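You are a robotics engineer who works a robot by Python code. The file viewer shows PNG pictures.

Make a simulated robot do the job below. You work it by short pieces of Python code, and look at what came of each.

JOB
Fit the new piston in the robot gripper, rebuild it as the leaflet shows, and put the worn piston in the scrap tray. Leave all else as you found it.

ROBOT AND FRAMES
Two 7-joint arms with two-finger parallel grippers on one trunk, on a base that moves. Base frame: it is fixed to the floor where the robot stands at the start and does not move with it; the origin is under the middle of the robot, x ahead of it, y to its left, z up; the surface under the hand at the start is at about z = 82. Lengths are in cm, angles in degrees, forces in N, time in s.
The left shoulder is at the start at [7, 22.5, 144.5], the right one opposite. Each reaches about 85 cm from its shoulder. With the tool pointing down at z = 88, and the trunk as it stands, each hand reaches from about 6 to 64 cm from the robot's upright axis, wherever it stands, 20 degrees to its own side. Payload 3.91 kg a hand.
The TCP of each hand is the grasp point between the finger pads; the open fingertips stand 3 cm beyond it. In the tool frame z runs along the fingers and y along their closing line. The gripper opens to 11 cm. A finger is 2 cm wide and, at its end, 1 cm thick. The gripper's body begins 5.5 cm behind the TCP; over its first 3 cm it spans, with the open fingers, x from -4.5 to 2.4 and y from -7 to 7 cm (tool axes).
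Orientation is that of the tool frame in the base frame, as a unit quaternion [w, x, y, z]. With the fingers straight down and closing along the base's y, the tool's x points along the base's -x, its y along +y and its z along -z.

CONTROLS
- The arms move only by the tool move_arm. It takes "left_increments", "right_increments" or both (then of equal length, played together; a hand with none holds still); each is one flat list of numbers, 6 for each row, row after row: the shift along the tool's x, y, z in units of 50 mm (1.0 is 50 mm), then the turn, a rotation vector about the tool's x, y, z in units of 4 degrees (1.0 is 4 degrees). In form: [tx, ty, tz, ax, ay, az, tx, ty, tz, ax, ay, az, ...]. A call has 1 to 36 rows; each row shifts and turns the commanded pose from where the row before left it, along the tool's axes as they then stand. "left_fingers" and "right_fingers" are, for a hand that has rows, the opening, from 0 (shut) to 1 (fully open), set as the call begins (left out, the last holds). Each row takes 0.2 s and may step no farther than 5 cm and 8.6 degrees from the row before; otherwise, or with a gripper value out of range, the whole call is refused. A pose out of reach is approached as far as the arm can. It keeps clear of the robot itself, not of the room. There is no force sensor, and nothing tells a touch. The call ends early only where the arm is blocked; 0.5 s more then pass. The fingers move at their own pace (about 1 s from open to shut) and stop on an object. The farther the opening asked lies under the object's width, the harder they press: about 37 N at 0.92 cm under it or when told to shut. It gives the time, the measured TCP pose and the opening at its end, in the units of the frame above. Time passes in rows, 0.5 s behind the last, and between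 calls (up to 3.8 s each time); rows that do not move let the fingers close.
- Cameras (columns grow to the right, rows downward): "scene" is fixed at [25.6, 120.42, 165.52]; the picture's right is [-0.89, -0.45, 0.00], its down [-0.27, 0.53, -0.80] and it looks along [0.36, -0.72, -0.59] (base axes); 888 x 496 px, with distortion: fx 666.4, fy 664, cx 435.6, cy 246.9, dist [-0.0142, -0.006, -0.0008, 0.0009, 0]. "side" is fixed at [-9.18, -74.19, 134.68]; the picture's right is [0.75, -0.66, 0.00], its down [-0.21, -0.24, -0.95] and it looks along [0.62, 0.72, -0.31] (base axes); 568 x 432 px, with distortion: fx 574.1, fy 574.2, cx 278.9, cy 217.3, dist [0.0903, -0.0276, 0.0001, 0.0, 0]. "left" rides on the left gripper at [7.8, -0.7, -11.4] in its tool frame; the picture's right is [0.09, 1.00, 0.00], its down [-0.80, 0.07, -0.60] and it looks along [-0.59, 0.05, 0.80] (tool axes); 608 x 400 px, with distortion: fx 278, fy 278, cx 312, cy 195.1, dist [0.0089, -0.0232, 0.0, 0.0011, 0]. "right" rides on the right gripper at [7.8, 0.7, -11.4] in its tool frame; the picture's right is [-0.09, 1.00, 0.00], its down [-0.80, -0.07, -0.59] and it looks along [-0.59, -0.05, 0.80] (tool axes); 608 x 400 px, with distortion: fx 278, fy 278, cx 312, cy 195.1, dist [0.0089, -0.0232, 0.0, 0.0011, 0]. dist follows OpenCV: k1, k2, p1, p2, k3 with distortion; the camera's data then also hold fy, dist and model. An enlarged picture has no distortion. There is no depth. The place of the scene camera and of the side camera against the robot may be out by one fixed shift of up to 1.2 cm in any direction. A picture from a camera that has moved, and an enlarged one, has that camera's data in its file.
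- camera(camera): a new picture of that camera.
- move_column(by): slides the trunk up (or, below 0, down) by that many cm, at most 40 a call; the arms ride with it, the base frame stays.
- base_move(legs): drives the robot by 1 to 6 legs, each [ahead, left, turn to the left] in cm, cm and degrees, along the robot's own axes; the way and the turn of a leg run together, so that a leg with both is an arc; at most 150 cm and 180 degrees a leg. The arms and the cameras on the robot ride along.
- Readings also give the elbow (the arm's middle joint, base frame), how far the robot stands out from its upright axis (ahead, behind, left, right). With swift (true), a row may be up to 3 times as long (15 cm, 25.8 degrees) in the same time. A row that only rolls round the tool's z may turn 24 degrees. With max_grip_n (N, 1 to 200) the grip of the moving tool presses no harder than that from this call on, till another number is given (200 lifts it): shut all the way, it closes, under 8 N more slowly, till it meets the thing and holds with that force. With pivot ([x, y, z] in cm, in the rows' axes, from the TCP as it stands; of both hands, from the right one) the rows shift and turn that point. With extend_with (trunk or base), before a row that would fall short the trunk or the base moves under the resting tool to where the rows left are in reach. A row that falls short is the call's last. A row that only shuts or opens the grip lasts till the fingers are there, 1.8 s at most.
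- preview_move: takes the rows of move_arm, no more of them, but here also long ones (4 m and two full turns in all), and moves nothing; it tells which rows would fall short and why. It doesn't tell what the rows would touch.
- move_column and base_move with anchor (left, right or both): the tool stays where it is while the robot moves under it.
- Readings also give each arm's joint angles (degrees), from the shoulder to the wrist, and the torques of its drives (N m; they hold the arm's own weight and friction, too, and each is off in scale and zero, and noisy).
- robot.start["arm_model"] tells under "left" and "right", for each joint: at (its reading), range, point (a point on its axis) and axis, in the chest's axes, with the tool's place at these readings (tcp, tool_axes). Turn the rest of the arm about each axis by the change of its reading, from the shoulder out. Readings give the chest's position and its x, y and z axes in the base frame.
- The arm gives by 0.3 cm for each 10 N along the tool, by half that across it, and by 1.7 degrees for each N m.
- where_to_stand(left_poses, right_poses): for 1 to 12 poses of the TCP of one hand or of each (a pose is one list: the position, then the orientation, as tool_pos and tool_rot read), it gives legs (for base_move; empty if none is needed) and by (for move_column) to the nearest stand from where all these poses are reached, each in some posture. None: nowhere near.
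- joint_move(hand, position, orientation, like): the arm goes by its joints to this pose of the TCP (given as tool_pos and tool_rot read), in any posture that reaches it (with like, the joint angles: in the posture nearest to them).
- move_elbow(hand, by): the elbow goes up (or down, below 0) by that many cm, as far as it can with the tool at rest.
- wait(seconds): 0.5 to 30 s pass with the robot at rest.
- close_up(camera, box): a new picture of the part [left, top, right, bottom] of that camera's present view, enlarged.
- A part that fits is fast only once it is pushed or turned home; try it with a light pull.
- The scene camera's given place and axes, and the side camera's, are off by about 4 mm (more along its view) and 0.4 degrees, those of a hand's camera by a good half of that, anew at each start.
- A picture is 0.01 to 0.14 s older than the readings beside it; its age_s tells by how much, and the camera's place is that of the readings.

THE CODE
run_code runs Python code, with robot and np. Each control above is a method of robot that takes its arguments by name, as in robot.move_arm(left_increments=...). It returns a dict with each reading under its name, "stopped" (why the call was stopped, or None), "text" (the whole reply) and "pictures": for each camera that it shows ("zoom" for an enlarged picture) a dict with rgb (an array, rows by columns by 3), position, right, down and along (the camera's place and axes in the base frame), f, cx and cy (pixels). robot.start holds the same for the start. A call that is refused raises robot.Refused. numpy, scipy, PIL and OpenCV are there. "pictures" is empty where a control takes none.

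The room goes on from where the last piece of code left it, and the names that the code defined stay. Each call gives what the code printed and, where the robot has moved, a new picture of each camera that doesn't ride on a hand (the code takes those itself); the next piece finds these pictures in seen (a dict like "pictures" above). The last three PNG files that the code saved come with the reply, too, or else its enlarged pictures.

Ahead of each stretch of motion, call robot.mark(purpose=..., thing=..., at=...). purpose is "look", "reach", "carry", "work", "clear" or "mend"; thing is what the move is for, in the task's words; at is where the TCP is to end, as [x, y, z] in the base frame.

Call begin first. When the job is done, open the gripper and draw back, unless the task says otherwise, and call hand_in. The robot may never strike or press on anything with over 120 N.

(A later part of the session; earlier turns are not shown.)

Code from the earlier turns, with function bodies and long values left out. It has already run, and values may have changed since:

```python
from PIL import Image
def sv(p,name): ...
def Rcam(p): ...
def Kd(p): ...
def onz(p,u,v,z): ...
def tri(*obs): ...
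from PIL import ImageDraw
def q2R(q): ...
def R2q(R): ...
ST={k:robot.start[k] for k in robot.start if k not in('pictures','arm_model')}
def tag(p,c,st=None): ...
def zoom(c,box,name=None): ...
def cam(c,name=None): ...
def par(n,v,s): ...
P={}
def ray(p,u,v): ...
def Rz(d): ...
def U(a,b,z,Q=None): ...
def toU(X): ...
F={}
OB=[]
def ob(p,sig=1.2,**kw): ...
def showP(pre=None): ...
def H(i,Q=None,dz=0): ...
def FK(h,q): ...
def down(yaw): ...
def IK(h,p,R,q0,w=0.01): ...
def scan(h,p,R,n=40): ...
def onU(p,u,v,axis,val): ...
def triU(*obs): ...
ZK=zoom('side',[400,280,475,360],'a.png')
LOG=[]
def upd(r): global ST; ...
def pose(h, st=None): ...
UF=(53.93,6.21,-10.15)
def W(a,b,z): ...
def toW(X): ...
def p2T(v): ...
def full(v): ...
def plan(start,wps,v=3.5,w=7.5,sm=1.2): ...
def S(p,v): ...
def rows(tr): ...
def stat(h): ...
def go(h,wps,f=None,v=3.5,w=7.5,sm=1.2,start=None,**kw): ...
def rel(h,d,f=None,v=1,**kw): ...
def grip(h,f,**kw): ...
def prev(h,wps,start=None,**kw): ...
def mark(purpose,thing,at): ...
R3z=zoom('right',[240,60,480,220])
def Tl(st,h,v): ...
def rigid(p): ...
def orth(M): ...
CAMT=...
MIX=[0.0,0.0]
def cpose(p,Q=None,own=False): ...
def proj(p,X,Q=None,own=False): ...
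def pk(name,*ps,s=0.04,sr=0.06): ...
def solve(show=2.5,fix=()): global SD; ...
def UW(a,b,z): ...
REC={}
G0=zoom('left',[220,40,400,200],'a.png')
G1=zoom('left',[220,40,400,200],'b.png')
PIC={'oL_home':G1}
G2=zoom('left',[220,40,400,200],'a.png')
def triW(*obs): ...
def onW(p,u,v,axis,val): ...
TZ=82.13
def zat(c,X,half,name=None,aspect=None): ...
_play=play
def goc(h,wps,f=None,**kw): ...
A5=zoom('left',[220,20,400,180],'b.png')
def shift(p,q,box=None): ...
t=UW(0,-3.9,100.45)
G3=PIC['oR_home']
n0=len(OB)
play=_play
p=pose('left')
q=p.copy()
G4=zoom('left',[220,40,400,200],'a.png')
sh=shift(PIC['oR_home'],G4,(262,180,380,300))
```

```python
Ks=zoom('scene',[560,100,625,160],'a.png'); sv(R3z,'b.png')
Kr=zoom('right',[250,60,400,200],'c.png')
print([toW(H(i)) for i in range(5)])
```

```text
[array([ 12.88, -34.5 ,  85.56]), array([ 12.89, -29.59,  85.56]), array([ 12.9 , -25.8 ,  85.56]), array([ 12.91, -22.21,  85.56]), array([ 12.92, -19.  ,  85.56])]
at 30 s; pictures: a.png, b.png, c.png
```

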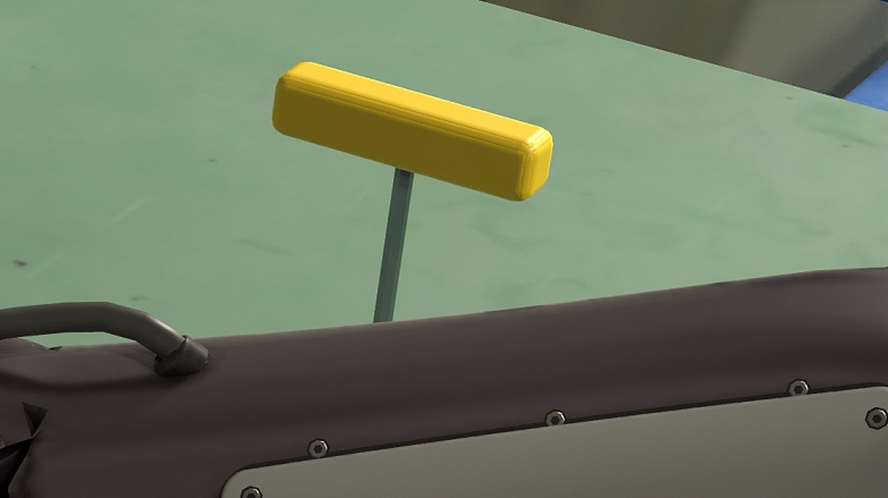

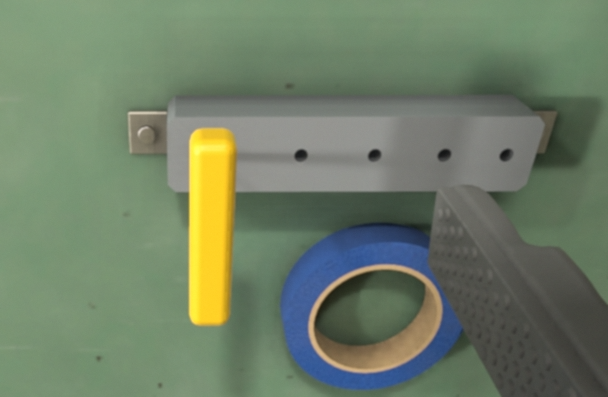

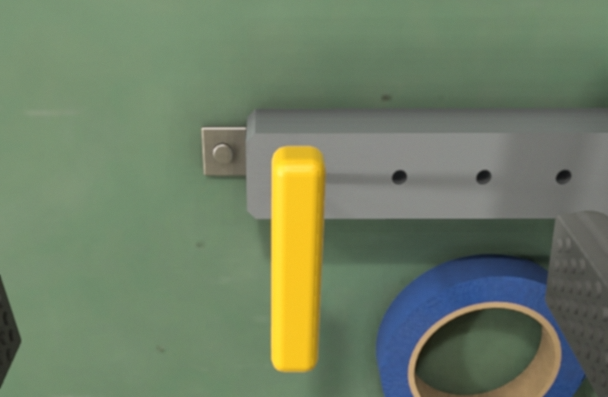

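```python
pk('kR3',R3z,Kr)
ob(R3z,1.0,H1=(301,155),H2=(374,155),H3=(444,155),H4=(506,155)); ob(Kr,1.0,H1=(399.5,177),H2=(484,177),H3=(563.5,177))
ob(ZK,1.2,H0=(259,386),H1=(139,311),H2=(53,257))
solve(); print([toW(H(i)) for i in range(5)]); showP(['right','h'])
def draw(p,segs=(),pts=(),name=None,scale=1,col=(255,0,255)):
    im=Image.fromarray(p['rgb']); im=im.resize((im.width*scale,im.height*scale),Image.BICUBIC); d=ImageDraw.Draw(im)
    f=lambda X:tuple((proj(p,W(*X))+.5)*scale-.5)
    for s in segs: d.line([f(X) for X in s],fill=col,width=1)
    for X in pts:
        u,v=f(X); d.line([(u-5,v),(u+5,v)],fill=(0,255,255)); d.line([(u,v-5),(u,v+5)],fill=(0,255,255))
    if name: im.save(name)
    return np.array(im)
def box(c,hs,yaw=0):
    c=np.array(c,float);R=Rz(yaw); v=lambda i,j,k:c+R@(np.array([i,j,k])*hs); o=[]
    for k in(-1,1): o.append([v(-1,-1,k),v(1,-1,k),v(1,1,k),v(-1,1,k),v(-1,-1,k)])
    for i in(-1,1):
        for j in(-1,1): o.append([v(i,j,-1),v(i,j,1)])
    return o
def circ(c,r): return [[np.array(c)+[r*np.cos(t),r*np.sin(t),0] for t in np.linspace(0,2*np.pi,33)]]
print('handle centre',triW((ZK,282,120),(Ks,412,131),(Kr,296,262)))
print('shaft top',onW(ZK,279,166,1,-34.5),onW(Ks,404,172,1,-34.5))
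```

```text
rms 0.705 cost 73.7
[array([ 12.92, -34.53,  85.52]), array([ 12.93, -29.6 ,  85.52]), array([ 12.94, -25.8 ,  85.52]), array([ 12.94, -22.22,  85.52]), array([ 12.95, -19.06,  85.52])]
right_t0=-0.13±0.02; right_r0=-0.09±0.10; right_t1=-0.20±0.06; right_r1=0.08±0.09; right_t2=-0.00±0.08; right_r2=-0.15±0.07; hx=60.56±0.06; hy=-30.06±0.06; hth=-10.25±0.18; hz=85.52±0.12; hs1=4.93±0.04; hs2=8.72±0.05; hs3=12.31±0.05; hs4=15.47±0.06
handle centre (array([ 12.82, -34.47,  94.03]), array([0.06, 0.04, 0.09]))
shaft top [ 12.93 -34.5   92.57] [ 12.92 -34.5   92.71]
at 30 s; pictures: none, as the robot has not moved
```

```python
kb=box((12.9,-34.5,94.05),(4.0,.8,.9),0)
draw(ZK,kb,name='a.png');draw(Ks,kb,name='b.png');draw(Kr,kb,name='c.png')
for w in ([(3,-20,106,45),(-3.3,-2.9,102,90),(-3.3,-2.9,98,90)],[(3,-20,106,45),(3.3,2.9,102,90),(3.3,2.9,98,90)],[(13,-29.6,100,90),(13,-29.6,89,90)]):
    print(prev('right',w))
```

```text
every row is in reach
right hand would fall short: row 13, 14, 15 (row 13: the arm would meet the robot's body; short by 1.8 cm and 3.0 degrees; no clear posture reaches the last pose from here; it does with the base 7.1 cm ahead and 7.1 to the left; it does with the tool turned by [15.0, -3.0, 0.0] degrees about the base axes; with extend_with the robot looks for a place from which the rows are in reach)
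every row is in reach
at 30 s; pictures: scene, side, a.png, b.png, c.png
```

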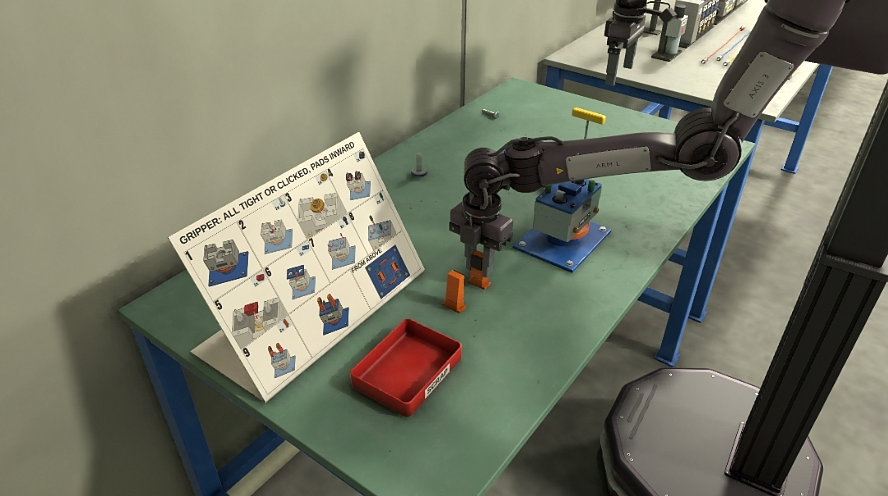

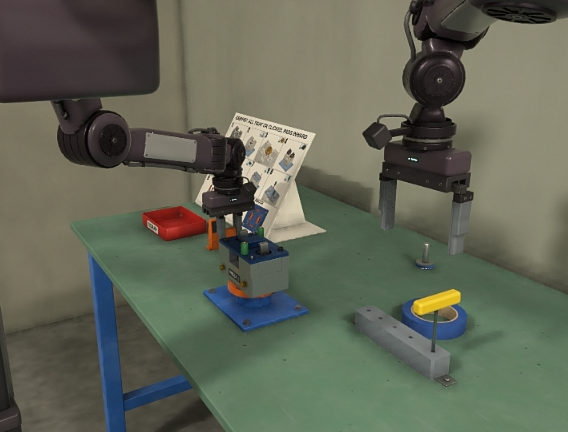

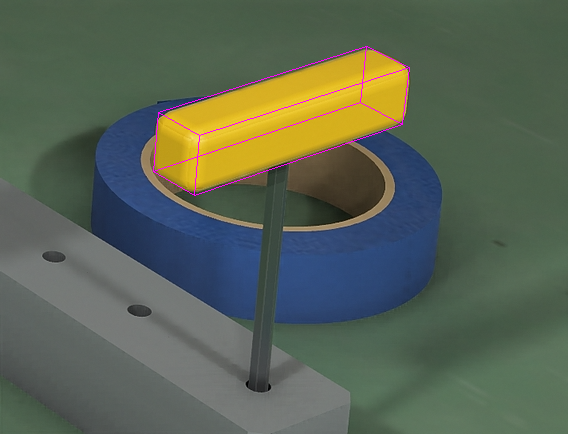

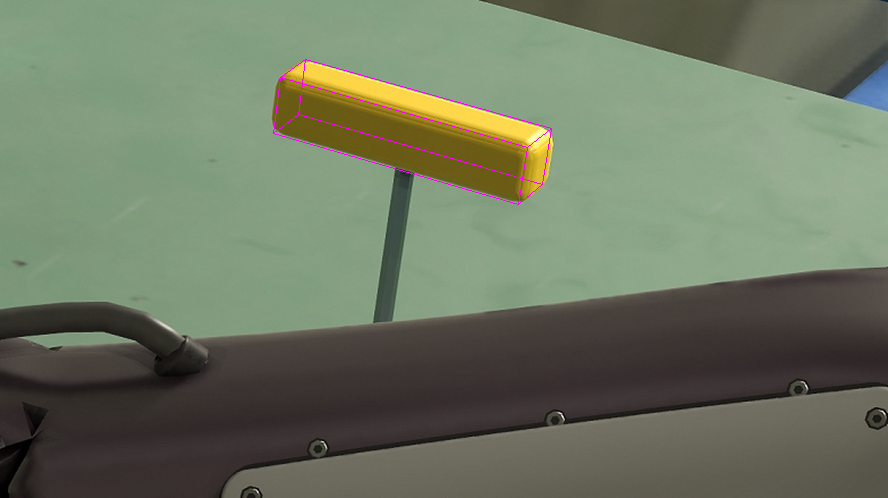

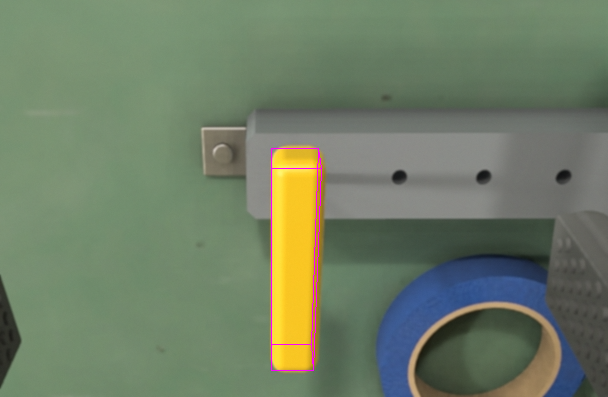

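```python
p=pose('left')
wl=[S((p[0],p[1],94.5,90),2.5),(-8,24,97,95),(-26,26,96,110)]
print(prev('left',wl))
sF=UW(-P['sa'],-P['sb'],97.8); sB=UW(P['sa'],P['sb'],97.8); print(sF,sB)
wr=[(0,-12,104,20),(sF[0],sF[1],102,20),S((sF[0],sF[1],100.3,20),1.5)]
print(prev('right',wr))
```

```text
every row is in reach
[-3.34 -2.91 97.8 ] [ 3.26  2.87 97.8 ]
every row is in reach
at 30 s; pictures: scene, side
```

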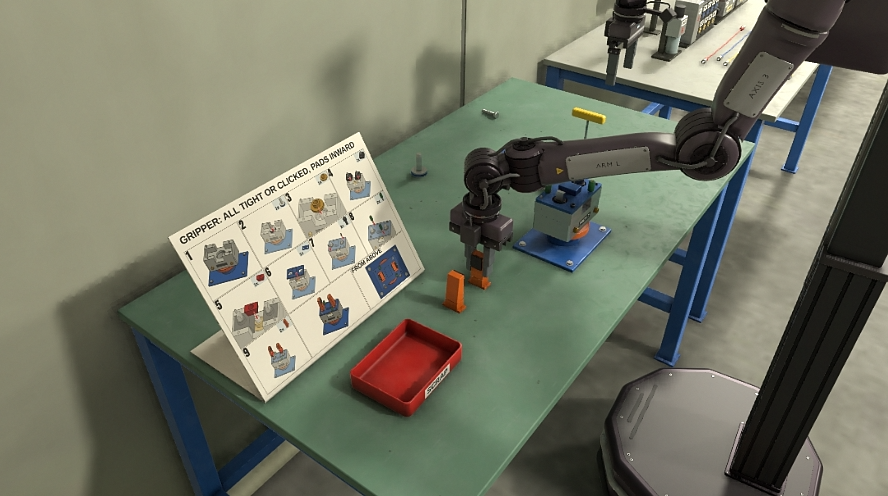

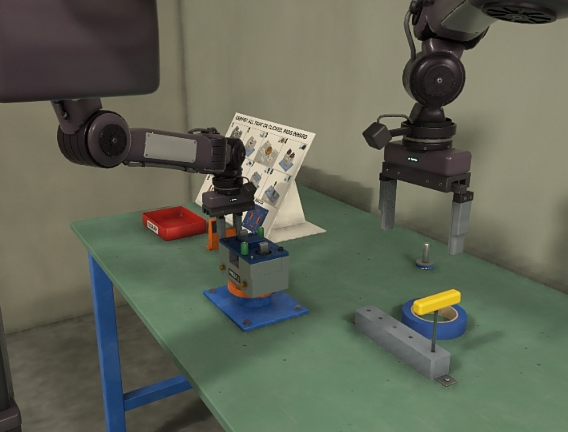

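```python
mark('clear','right orange finger',wl[-1])
grip('left',4.6); REC['oR_rel']=pose('left'); PIC['oR_rel']=zoom('left',[220,40,400,200])
mark('reach','front green sensor',sF)
play({'left':plan(pose('left'),wl),'right':plan(pose('right'),wr)},{'right':2.6})
E1=zoom('right',[220,40,400,200],'a.png'); E1b=cam('right')
B5=zoom('side',[215,190,295,265],'b.png'); C5=zoom('scene',[530,150,620,215],'c.png')
```

```text
left [ 6.1  22.96 88.12 89.69  0.07  0.09] w=4.64 q=[ 14   3  19  65  10 -79  55] zc=144.55 t=31.7
left [-25.82  25.81  95.8  110.13  -0.13  -0.45] w=4.64 q=[-19 -11  38 113  80 -94 -14] zc=144.5 t=36.5 err [ 0.18 -0.19 -0.2   0.13 -0.13 -0.45]
right [ -3.39  -3.04 100.45  19.91   0.11   0.03] w=2.57 q=[  73  -10 -106   72  -73  -12  158] zc=144.5 t=36.5 err [-0.05 -0.13  0.15 -0.09  0.11  0.03]
at 36 s; pictures: scene, side, a.png, b.png, c.png
```

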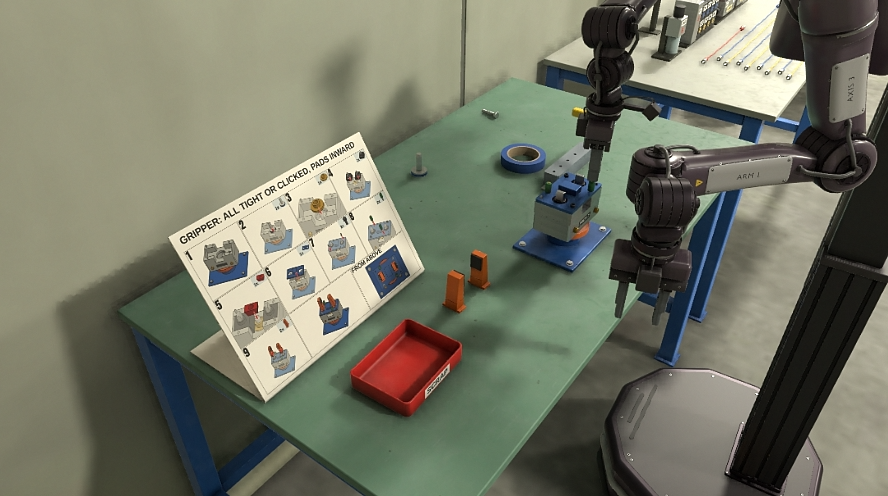

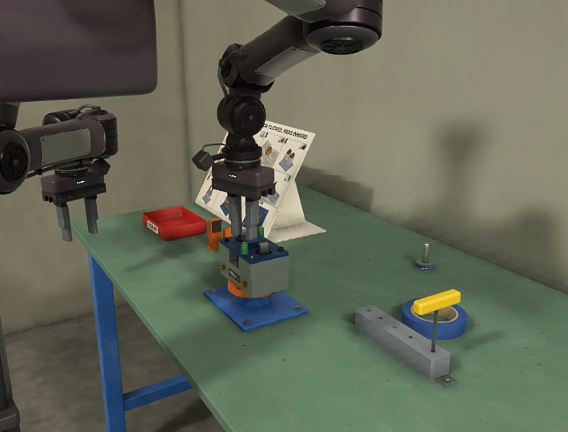

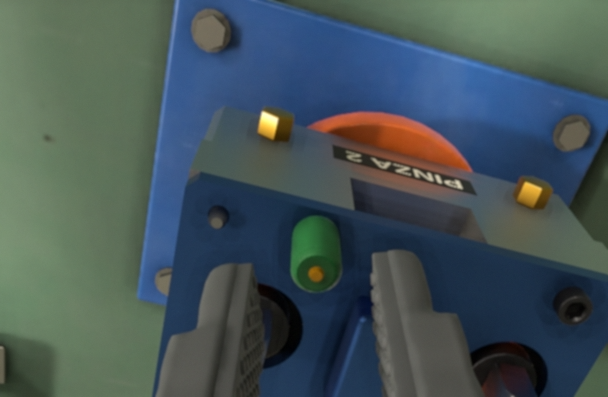

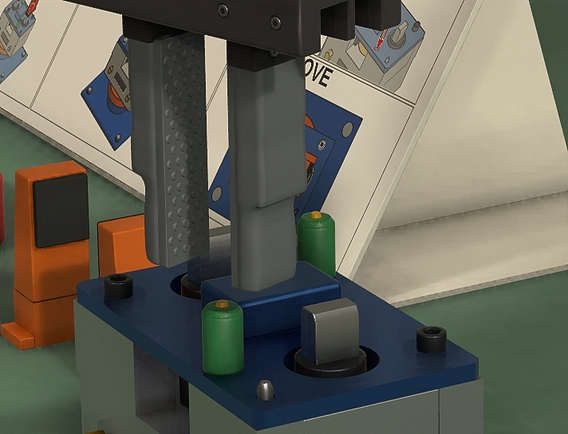

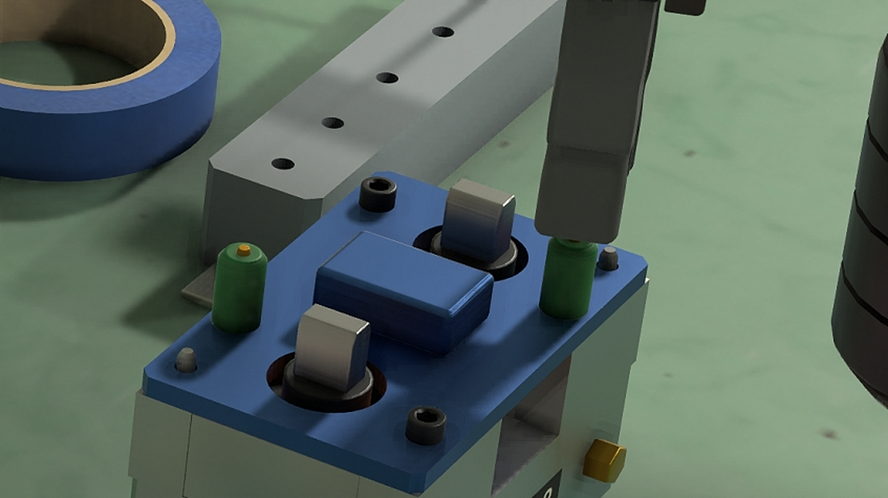

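```python
pk('kR5',E1,s=.05)
ob(E1,1.0,boltFR=(211,31),boltFL=(574,133),pinF=(217,219),sensF=(316,274),screwF=(576,310))
ob(B5,1.0,sensF=(223,302),sensB=(316,213),pinF=(265,381),screwF=(118,279),screwB=(431,331),rightrail1=(223,11),rightrail0=(276,22))
ob(C5,1.0,H4=(283,163.5),H3=(333,122.5),H2=(387,77.5),H1=(443,32),screwB=(379,185),screwF=(426,415),sensB=(244,247),pinB=(187,351),pinF=(609,249))
solve(); showP(['u','right','ka','kb','kz','sa','sb','sz'])
sF=UW(-P['sa'],-P['sb'],97.8); sB=UW(P['sa'],P['sb'],97.8); print(sF,sB)
go('right',[(sF[0],sF[1],99.6,20),(*sF,20)],v=1)
E2=zoom('right',[230,70,390,210],'a.png')
grip('right',0); REC['sF_home']=pose('right'); PIC['sF_home']=zoom('right',[230,70,390,210],'b.png'); zoom('side',[215,200,295,265],'c.png');
```

```text
rms 0.775 cost 94.8
   left screwF [424.  62.] [-3.48 -0.32]
   side rightrail1 [223.  11.] [0.86 2.77]
   side rightrail0 [276.  22.] [0.08 4.2 ]
right_t0=-0.12±0.02; right_r0=-0.13±0.09; right_t1=-0.19±0.06; right_r1=0.14±0.08; right_t2=-0.01±0.08; right_r2=-0.14±0.06; ux=53.89±0.02; uy=6.18±0.02; uth=-10.14±0.10; sa=3.30±0.01; sb=2.90±0.01; sz=96.45±0.10; ka=3.23±0.01; kb=4.81±0.02; kz=94.73±0.10
[-3.33 -2.93 97.8 ] [ 3.27  2.86 97.8 ]
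right [-3.41 -2.79 97.67 19.91  0.14 -0.08] w=2.57 q=[  70  -12 -108   67  -70  -13  155] zc=144.5 t=37.7 err [-0.08  0.14 -0.13 -0.09  0.14 -0.08]
right [-3.36 -2.8  97.69 19.91  0.    0.  ] w=1.13 q=[  70  -12 -108   67  -70  -12  155] zc=144.5 t=38.4
at 38 s; pictures: scene, side, a.png, b.png, c.png
```

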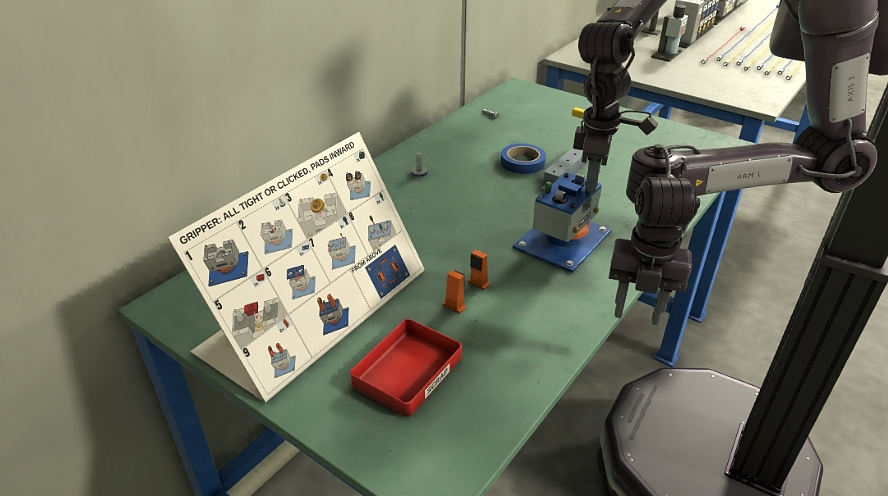

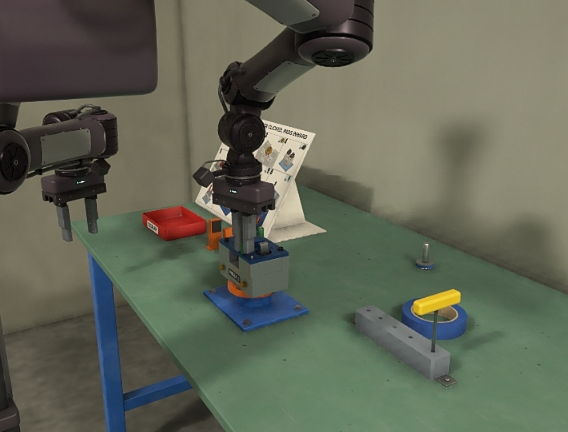

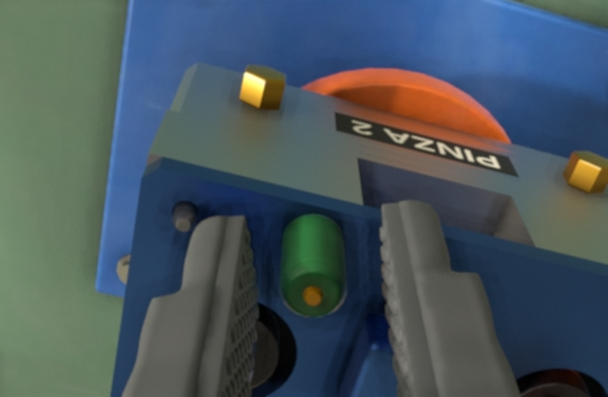

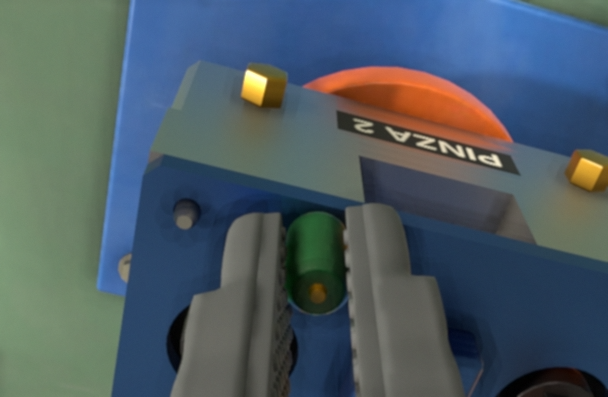

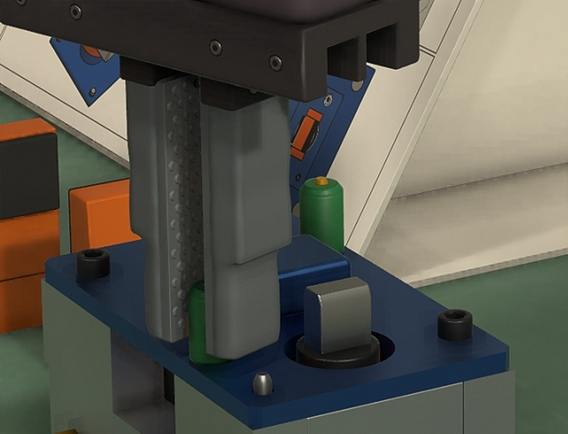

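```python
p=pose('right'); mark('work','pull the front sensor out',p+full([0,0,4]))
go('right',[S(p+full([0,0,.8]),.4),S(p+full([0,0,4.3]),1)])
E3=zoom('right',[230,70,390,210],'a.png');B6=zoom('side',[215,195,285,265],'b.png'); C6=zoom('scene',[555,150,625,205],'c.png')
```

```text
right [ -3.32  -2.79 102.26  19.91   0.     0.  ] w=1.13 q=[  74  -10 -103   73  -75  -12  159] zc=144.5 t=40.3 err [0.04 0.01 0.27 0.   0.   0.  ]
at 40 s; pictures: scene, side, a.png, b.png, c.png
```

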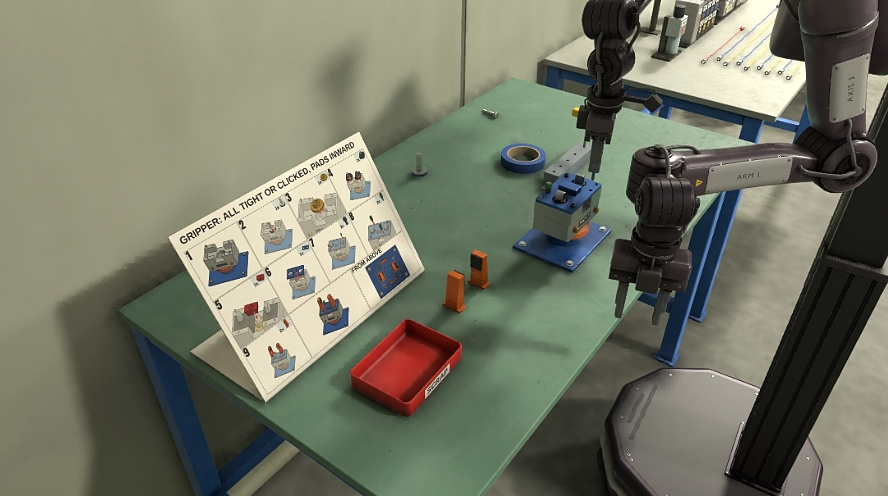

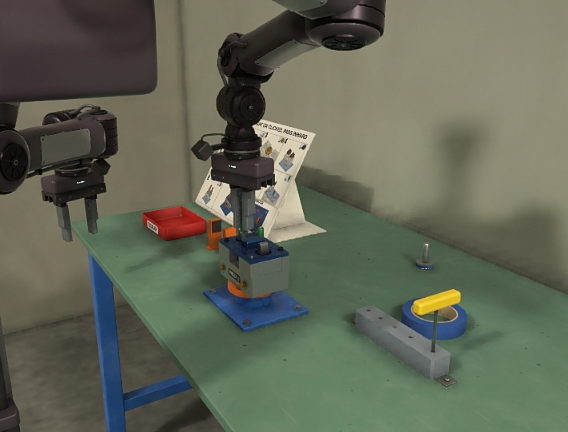

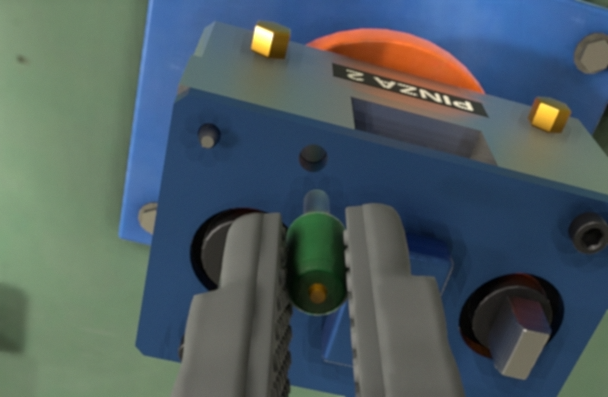

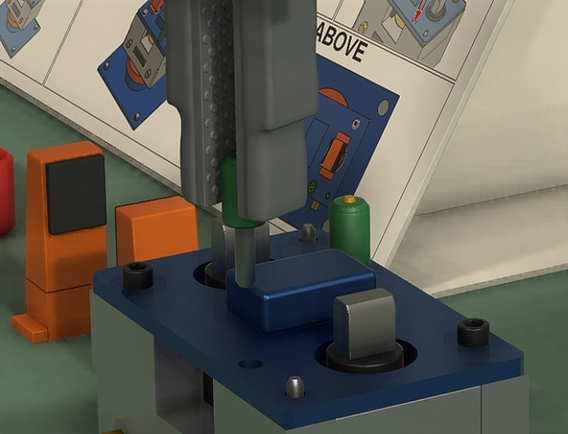

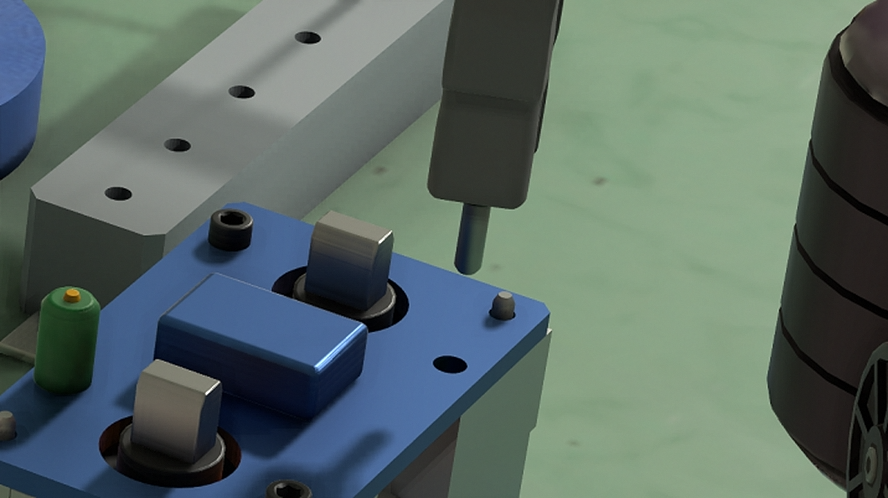

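```python
def toT(h,X,st=None):
    st=st or ST; return q2R(st[h+'_tool_rot']).T@(W(*X)-np.array(st[h+'_tool_pos']))
def tipW(h,v,ps=None):
    p,R=p2T(pose(h) if ps is None else full(ps)); return toW(p+R@np.array(v))
def aim(v,X,yaw,tilt=(0,0)):
    # pose whose tool point v is at X
    ps=np.r_[0,0,0,yaw,tilt]; return np.r_[np.array(X)-tipW(None,v,ps),yaw,tilt]
tp,e=triW((B6,245,286),(C6,466,270)); print('tip',tp,e,toT('right',tp),proj(E3,W(*tp)))
hl,e=triW((B6,251,364),(C6,450,364.5),(E3,313,157)); print('hole',hl,e,triW((B6,251,364),(C6,450,364.5)))
print('home tip',tipW('right',toT('right',tp),REC['sF_home']))
sT=toT('right',tp)
h2=toW(H(2)); h1=toW(H(1))
```

```text
tip [-3.42 -2.87 96.65] [0.02 0.02] [ 0.12 -0.04  5.61] [314.48 190.99]
hole [-3.31 -2.88 94.18] [0.03 0.07 0.08] (array([-3.34, -2.94, 94.17]), array([0.02, 0.02]))
home tip [-3.46 -2.88 92.08]
at 40 s; pictures: none, as the robot has not moved
```

```python
sT=np.array([0.0,-.02,5.61])
t=aim(sT,h1+[0,0,1.2],90)
mark('carry','front sensor to the holder',t-full([0,0,3.2]))
go('right',[(2,-11,102.3,40),(t[0],t[1]+.5,98,88),S(t+full([0,0,2.5]),2.5),S(t,1.5)])
E4=zoom('right',[260,90,360,190],'a.png');B7=zat('side',h1+[0,0,1.5],25,'b.png'); C7=zat('scene',h1+[0,0,1.5],25,'c.png')
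```

```text
right [ 12.98 -29.86  92.21  90.01  -0.09   0.07] w=1.13 q=[  78   19 -126   67  -49    4   58] zc=144.62 t=43.5 err [ 0.05 -0.22 -0.05  0.01 -0.09  0.07]
at 44 s; pictures: scene, side, a.png, b.png, c.png
```

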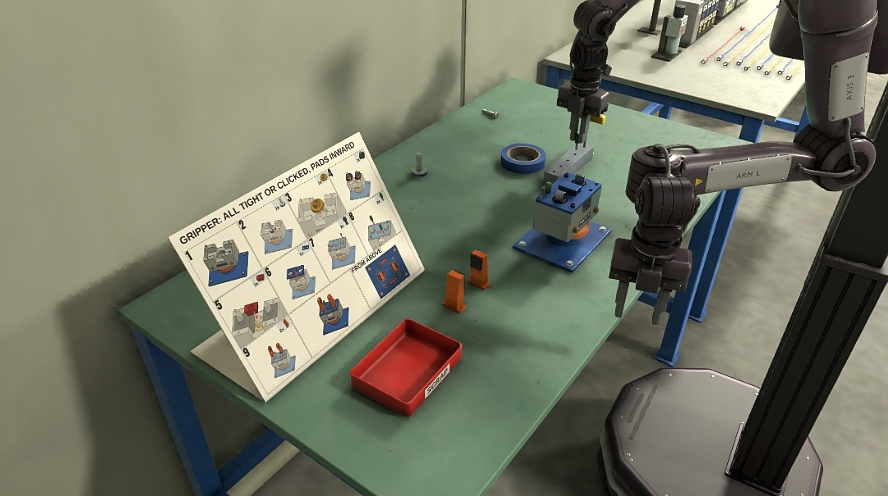

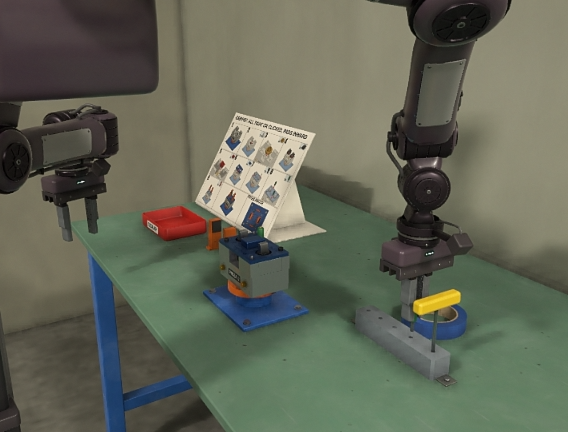

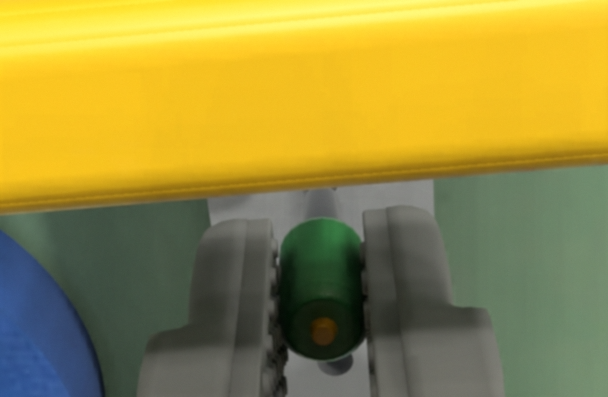

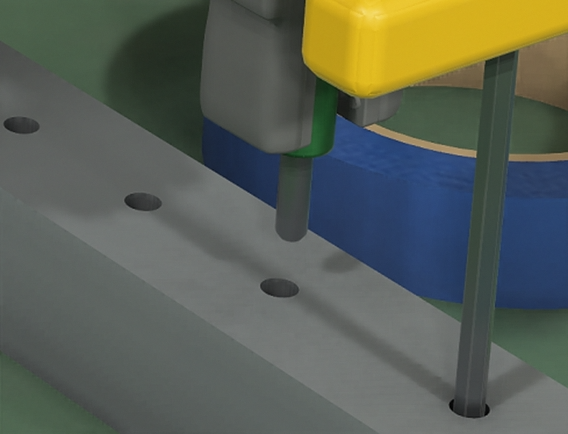

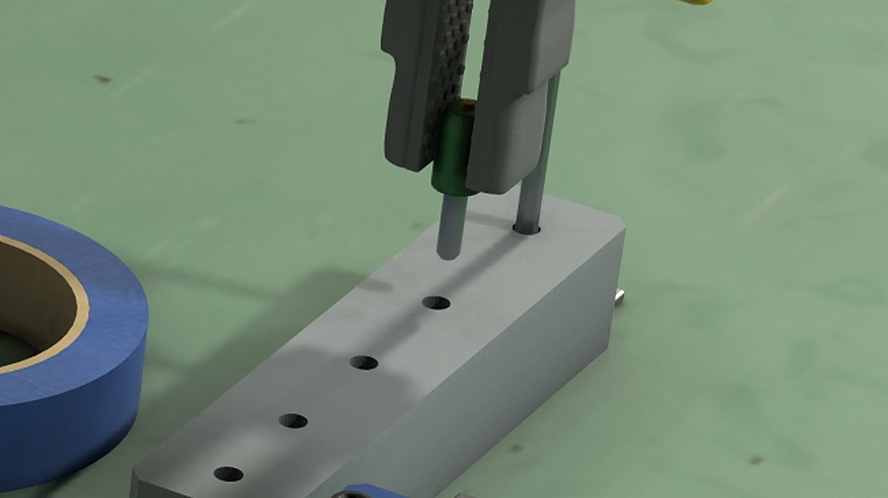

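```python
ob(B7,1.0,H0=(469,408),H1=(279.5,287.5),H2=(143,201.5),H3=(21,125)); ob(C7,1.0,H1=(435.5,302.5),H2=(363.5,362.5),H3=(293,421),H4=(228.5,474),H0=(526,229))
solve()
def off(pa,ta,ha,pb,tb,hb):
    t,e=triW((pa,*ta),(pb,*tb)); X1,_=tri((pa,*ta),(pb,*tb)); X2,e2=tri((pa,*ha),(pb,*hb))
    d=toW(X2)-toW(X1); print('tip',toW(X1),e,'hole',toW(X2),e2.round(2),'d',d); return d
d=off(B7,(291.3,236),(279.5,287.5),C7,(448,255.5),(435.5,302.5))
p=pose('right'); go('right',[p+full([d[0],d[1],d[2]+.3])],v=.6)
B8=zat('side',h1+[0,0,.8],17,'a.png'); C8=zat('scene',h1+[0,0,.8],17,'b.png')
```

```text
rms 0.76 cost 96.1
   left screwF [424.  62.] [-3.45 -0.31]
   side rightrail1 [223.  11.] [0.86 2.78]
   side rightrail0 [276.  22.] [0.08 4.22]
tip [ 12.9  -29.89  86.69] [0. 0.] hole [ 12.95 -29.65  85.46] [0. 0.] d [ 0.05  0.25 -1.23]
right [ 12.92 -29.41  91.24  90.01  -0.09   0.07] w=1.13 q=[  76   18 -126   64  -48    4   57] zc=144.62 t=44.5 err [-0.11  0.2  -0.04  0.    0.    0.  ]
at 45 s; pictures: scene, side, a.png, b.png
```

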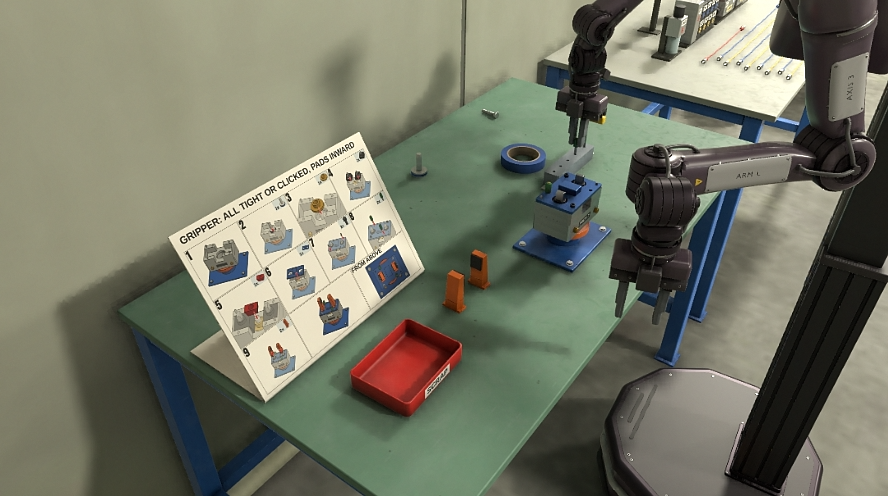

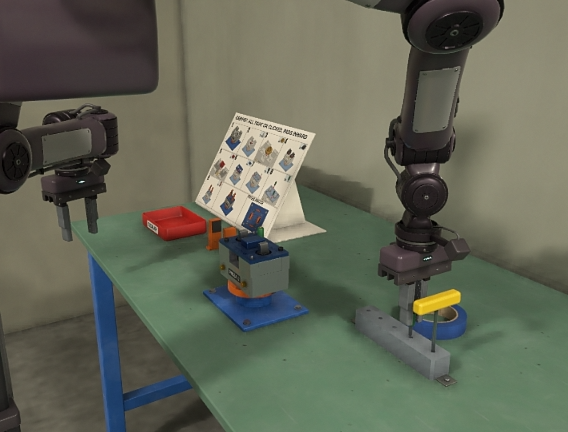

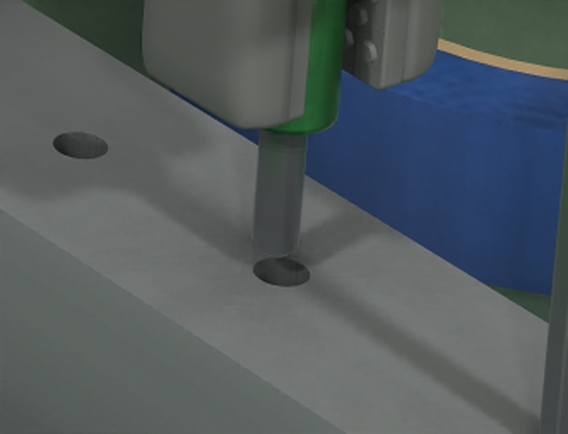

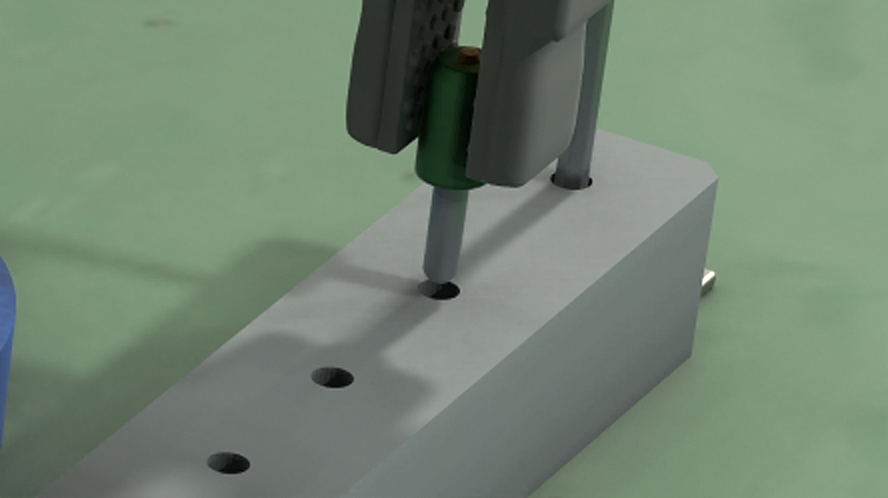

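```python
d=off(B8,(275.7,251),(281.5,272),C8,(438.7,276.5),(439,290))
for s in LOG[-3:]: print(s['right_joint angles'],s['right_tool_pos'],s['chest position'],s['chest axes'][0])
```

```text
tip [ 12.92 -29.56  85.74] [0.02 0.02] hole [ 12.94 -29.66  85.46] [0.01 0.01] d [ 0.02 -0.09 -0.28]
[74.2, -9.8, -103.4, 73.3, -75.2, -12.0, 158.6] [50.17, 4.05, 102.26] [12.17, -4.71, 144.5] [0.9961, -0.0886, -0.0026]
[77.7, 19.3, -125.6, 66.7, -49.1, 3.6, 57.5] [61.44, -25.47, 92.21] [12.2, -4.86, 144.62] [0.9961, -0.0886, -0.0031]
[76.3, 18.0, -125.6, 64.4, -48.5, 3.8, 57.1] [61.46, -25.02, 91.24] [12.19, -4.86, 144.62] [0.9961, -0.0886, -0.003]
at 45 s; pictures: none, as the robot has not moved
```

```python
def rl(h,ds,f=None,v=1,**kw):
    p=pose(h); return go(h,[S(p+full(d['p']),d['v']) if isinstance(d,dict) else p+full(d) for d in ds],f,v,**kw)
rl('right',[S((.02,-.08,-.1),.15),S((.02,-.08,-.8),.35)])
B9=zat('side',h1+[0,0,.8],17,'a.png'); C9=zat('scene',h1+[0,0,.8],17,'b.png')
```

```text
right [ 13.05 -29.37  91.02  90.01   0.07   0.09] w=1.13 q=[  76   17 -126   63  -48    4   57] zc=144.66 t=45.7 err [0.11 0.12 0.58 0.   0.16 0.01]
at 46 s; pictures: scene, side, a.png, b.png
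```

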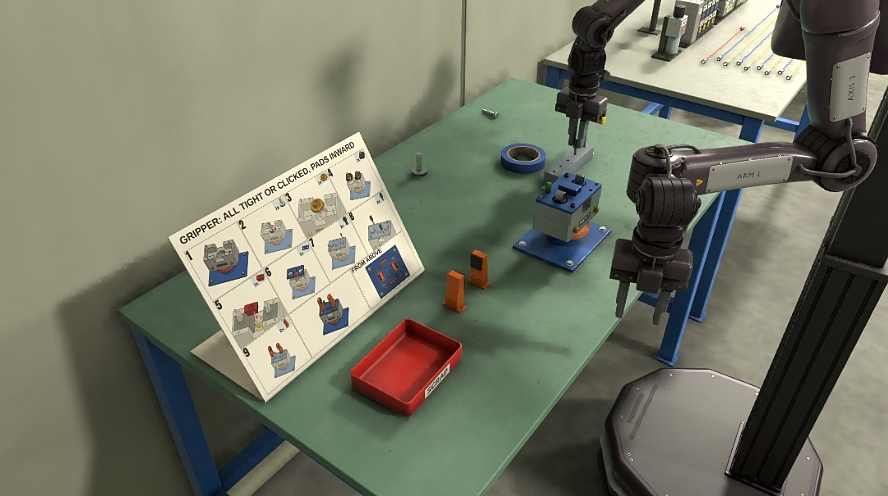

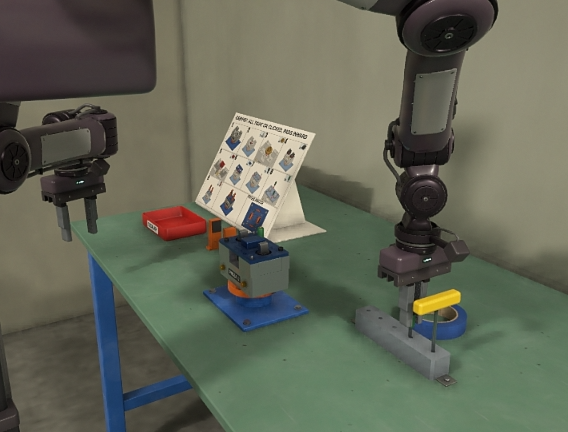

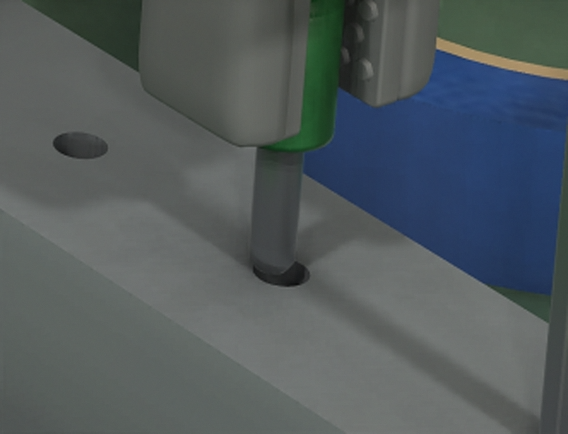

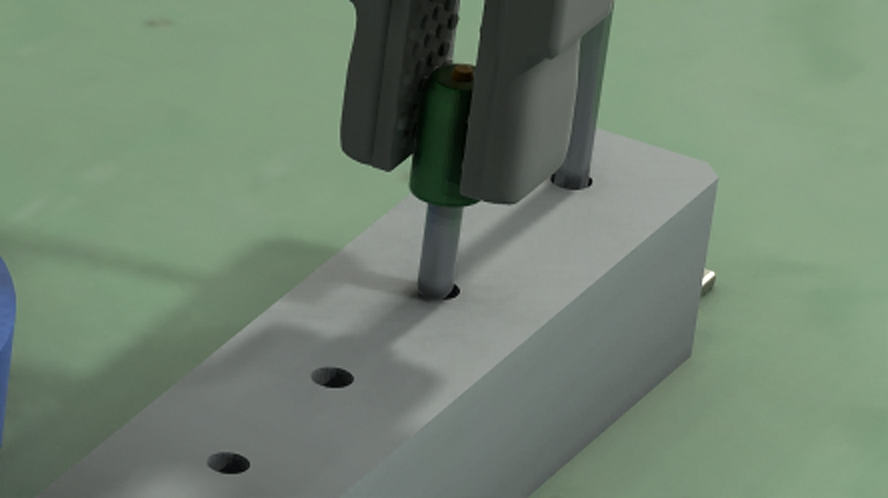

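```python
d=off(B9,(273.8,268),(281.5,272),C9,(435.3,293),(439,290))
mark('mend','front sensor: centre it on the holder hole',pose('right'))
rl('right',[S((d[0]*.5,d[1]*.5,.4),.3),S((d[0],d[1]-.02,.4),.1)])
B9=zat('side',h1+[0,0,.8],17,'a.png'); C9=zat('scene',h1+[0,0,.8],17,'b.png')
```

```text
tip [ 12.93 -29.52  85.45] [0. 0.] hole [ 12.94 -29.66  85.46] [0.01 0.01] d [ 0.   -0.13  0.  ]
right [ 13.04 -29.65  90.78  90.01   0.07   0.09] w=1.13 q=[  76   18 -126   64  -48    4   56] zc=144.49 t=47.0 err [-0.01 -0.12 -0.64  0.    0.    0.  ]
at 47 s; pictures: scene, side, a.png, b.png
```

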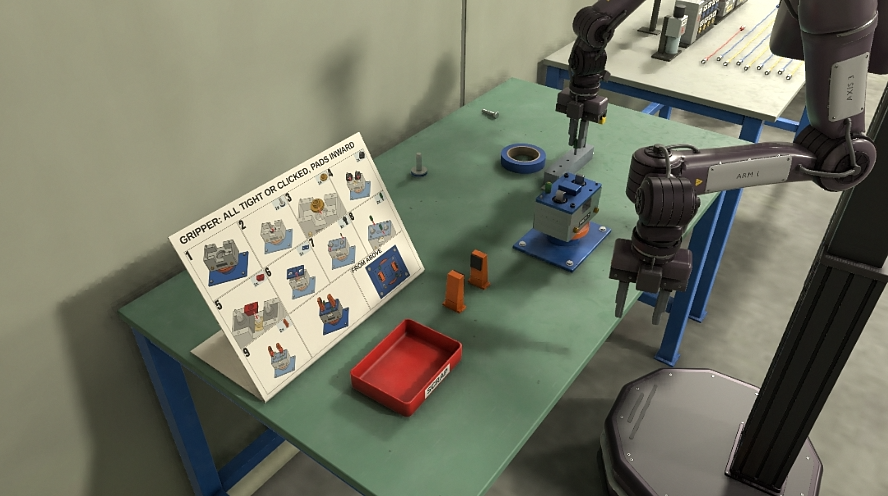

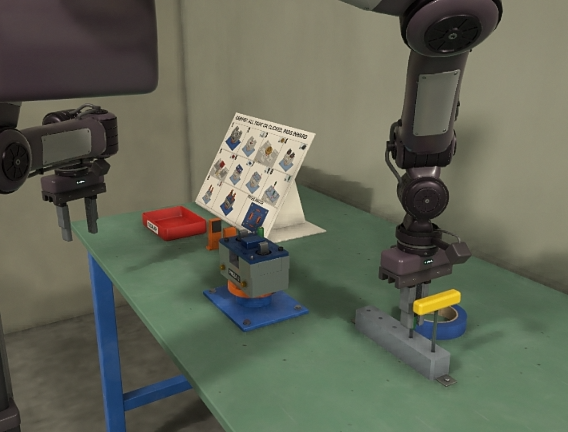

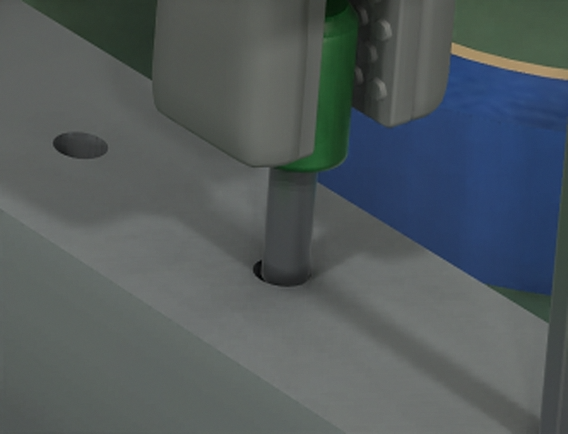

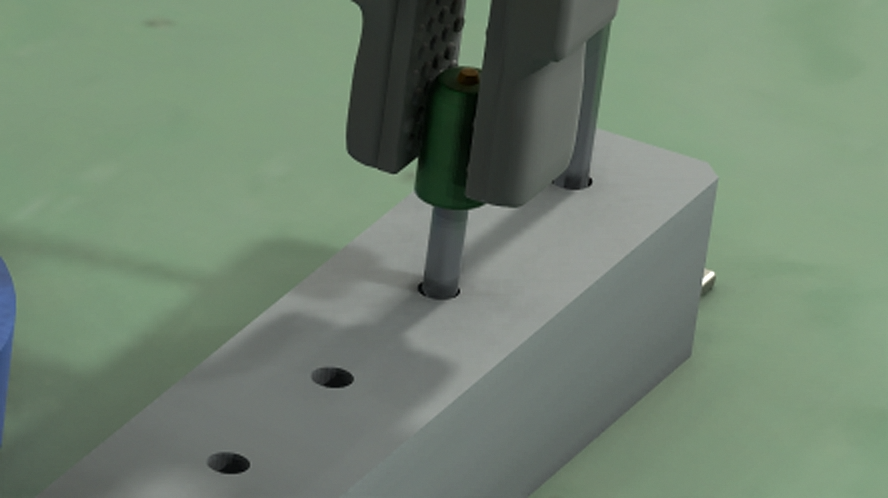

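```python
mark('carry','front sensor to the holder',pose('right')-full([0,0,1.85]))
rl('right',[S((0,.04,-.5),.4),S((0,.04,-1.85),.6)])
B9=zat('side',h1+[0,0,.8],17,'a.png'); C9=zat('scene',h1+[0,0,.8],17,'b.png')
```

```text
right [ 12.94 -29.57  89.16  90.01  -0.01   0.16] w=1.13 q=[  73   16 -126   60  -47    4   55] zc=144.5 t=48.1 err [-0.09  0.03  0.23  0.   -0.09  0.07]
at 48 s; pictures: scene, side, a.png, b.png
```

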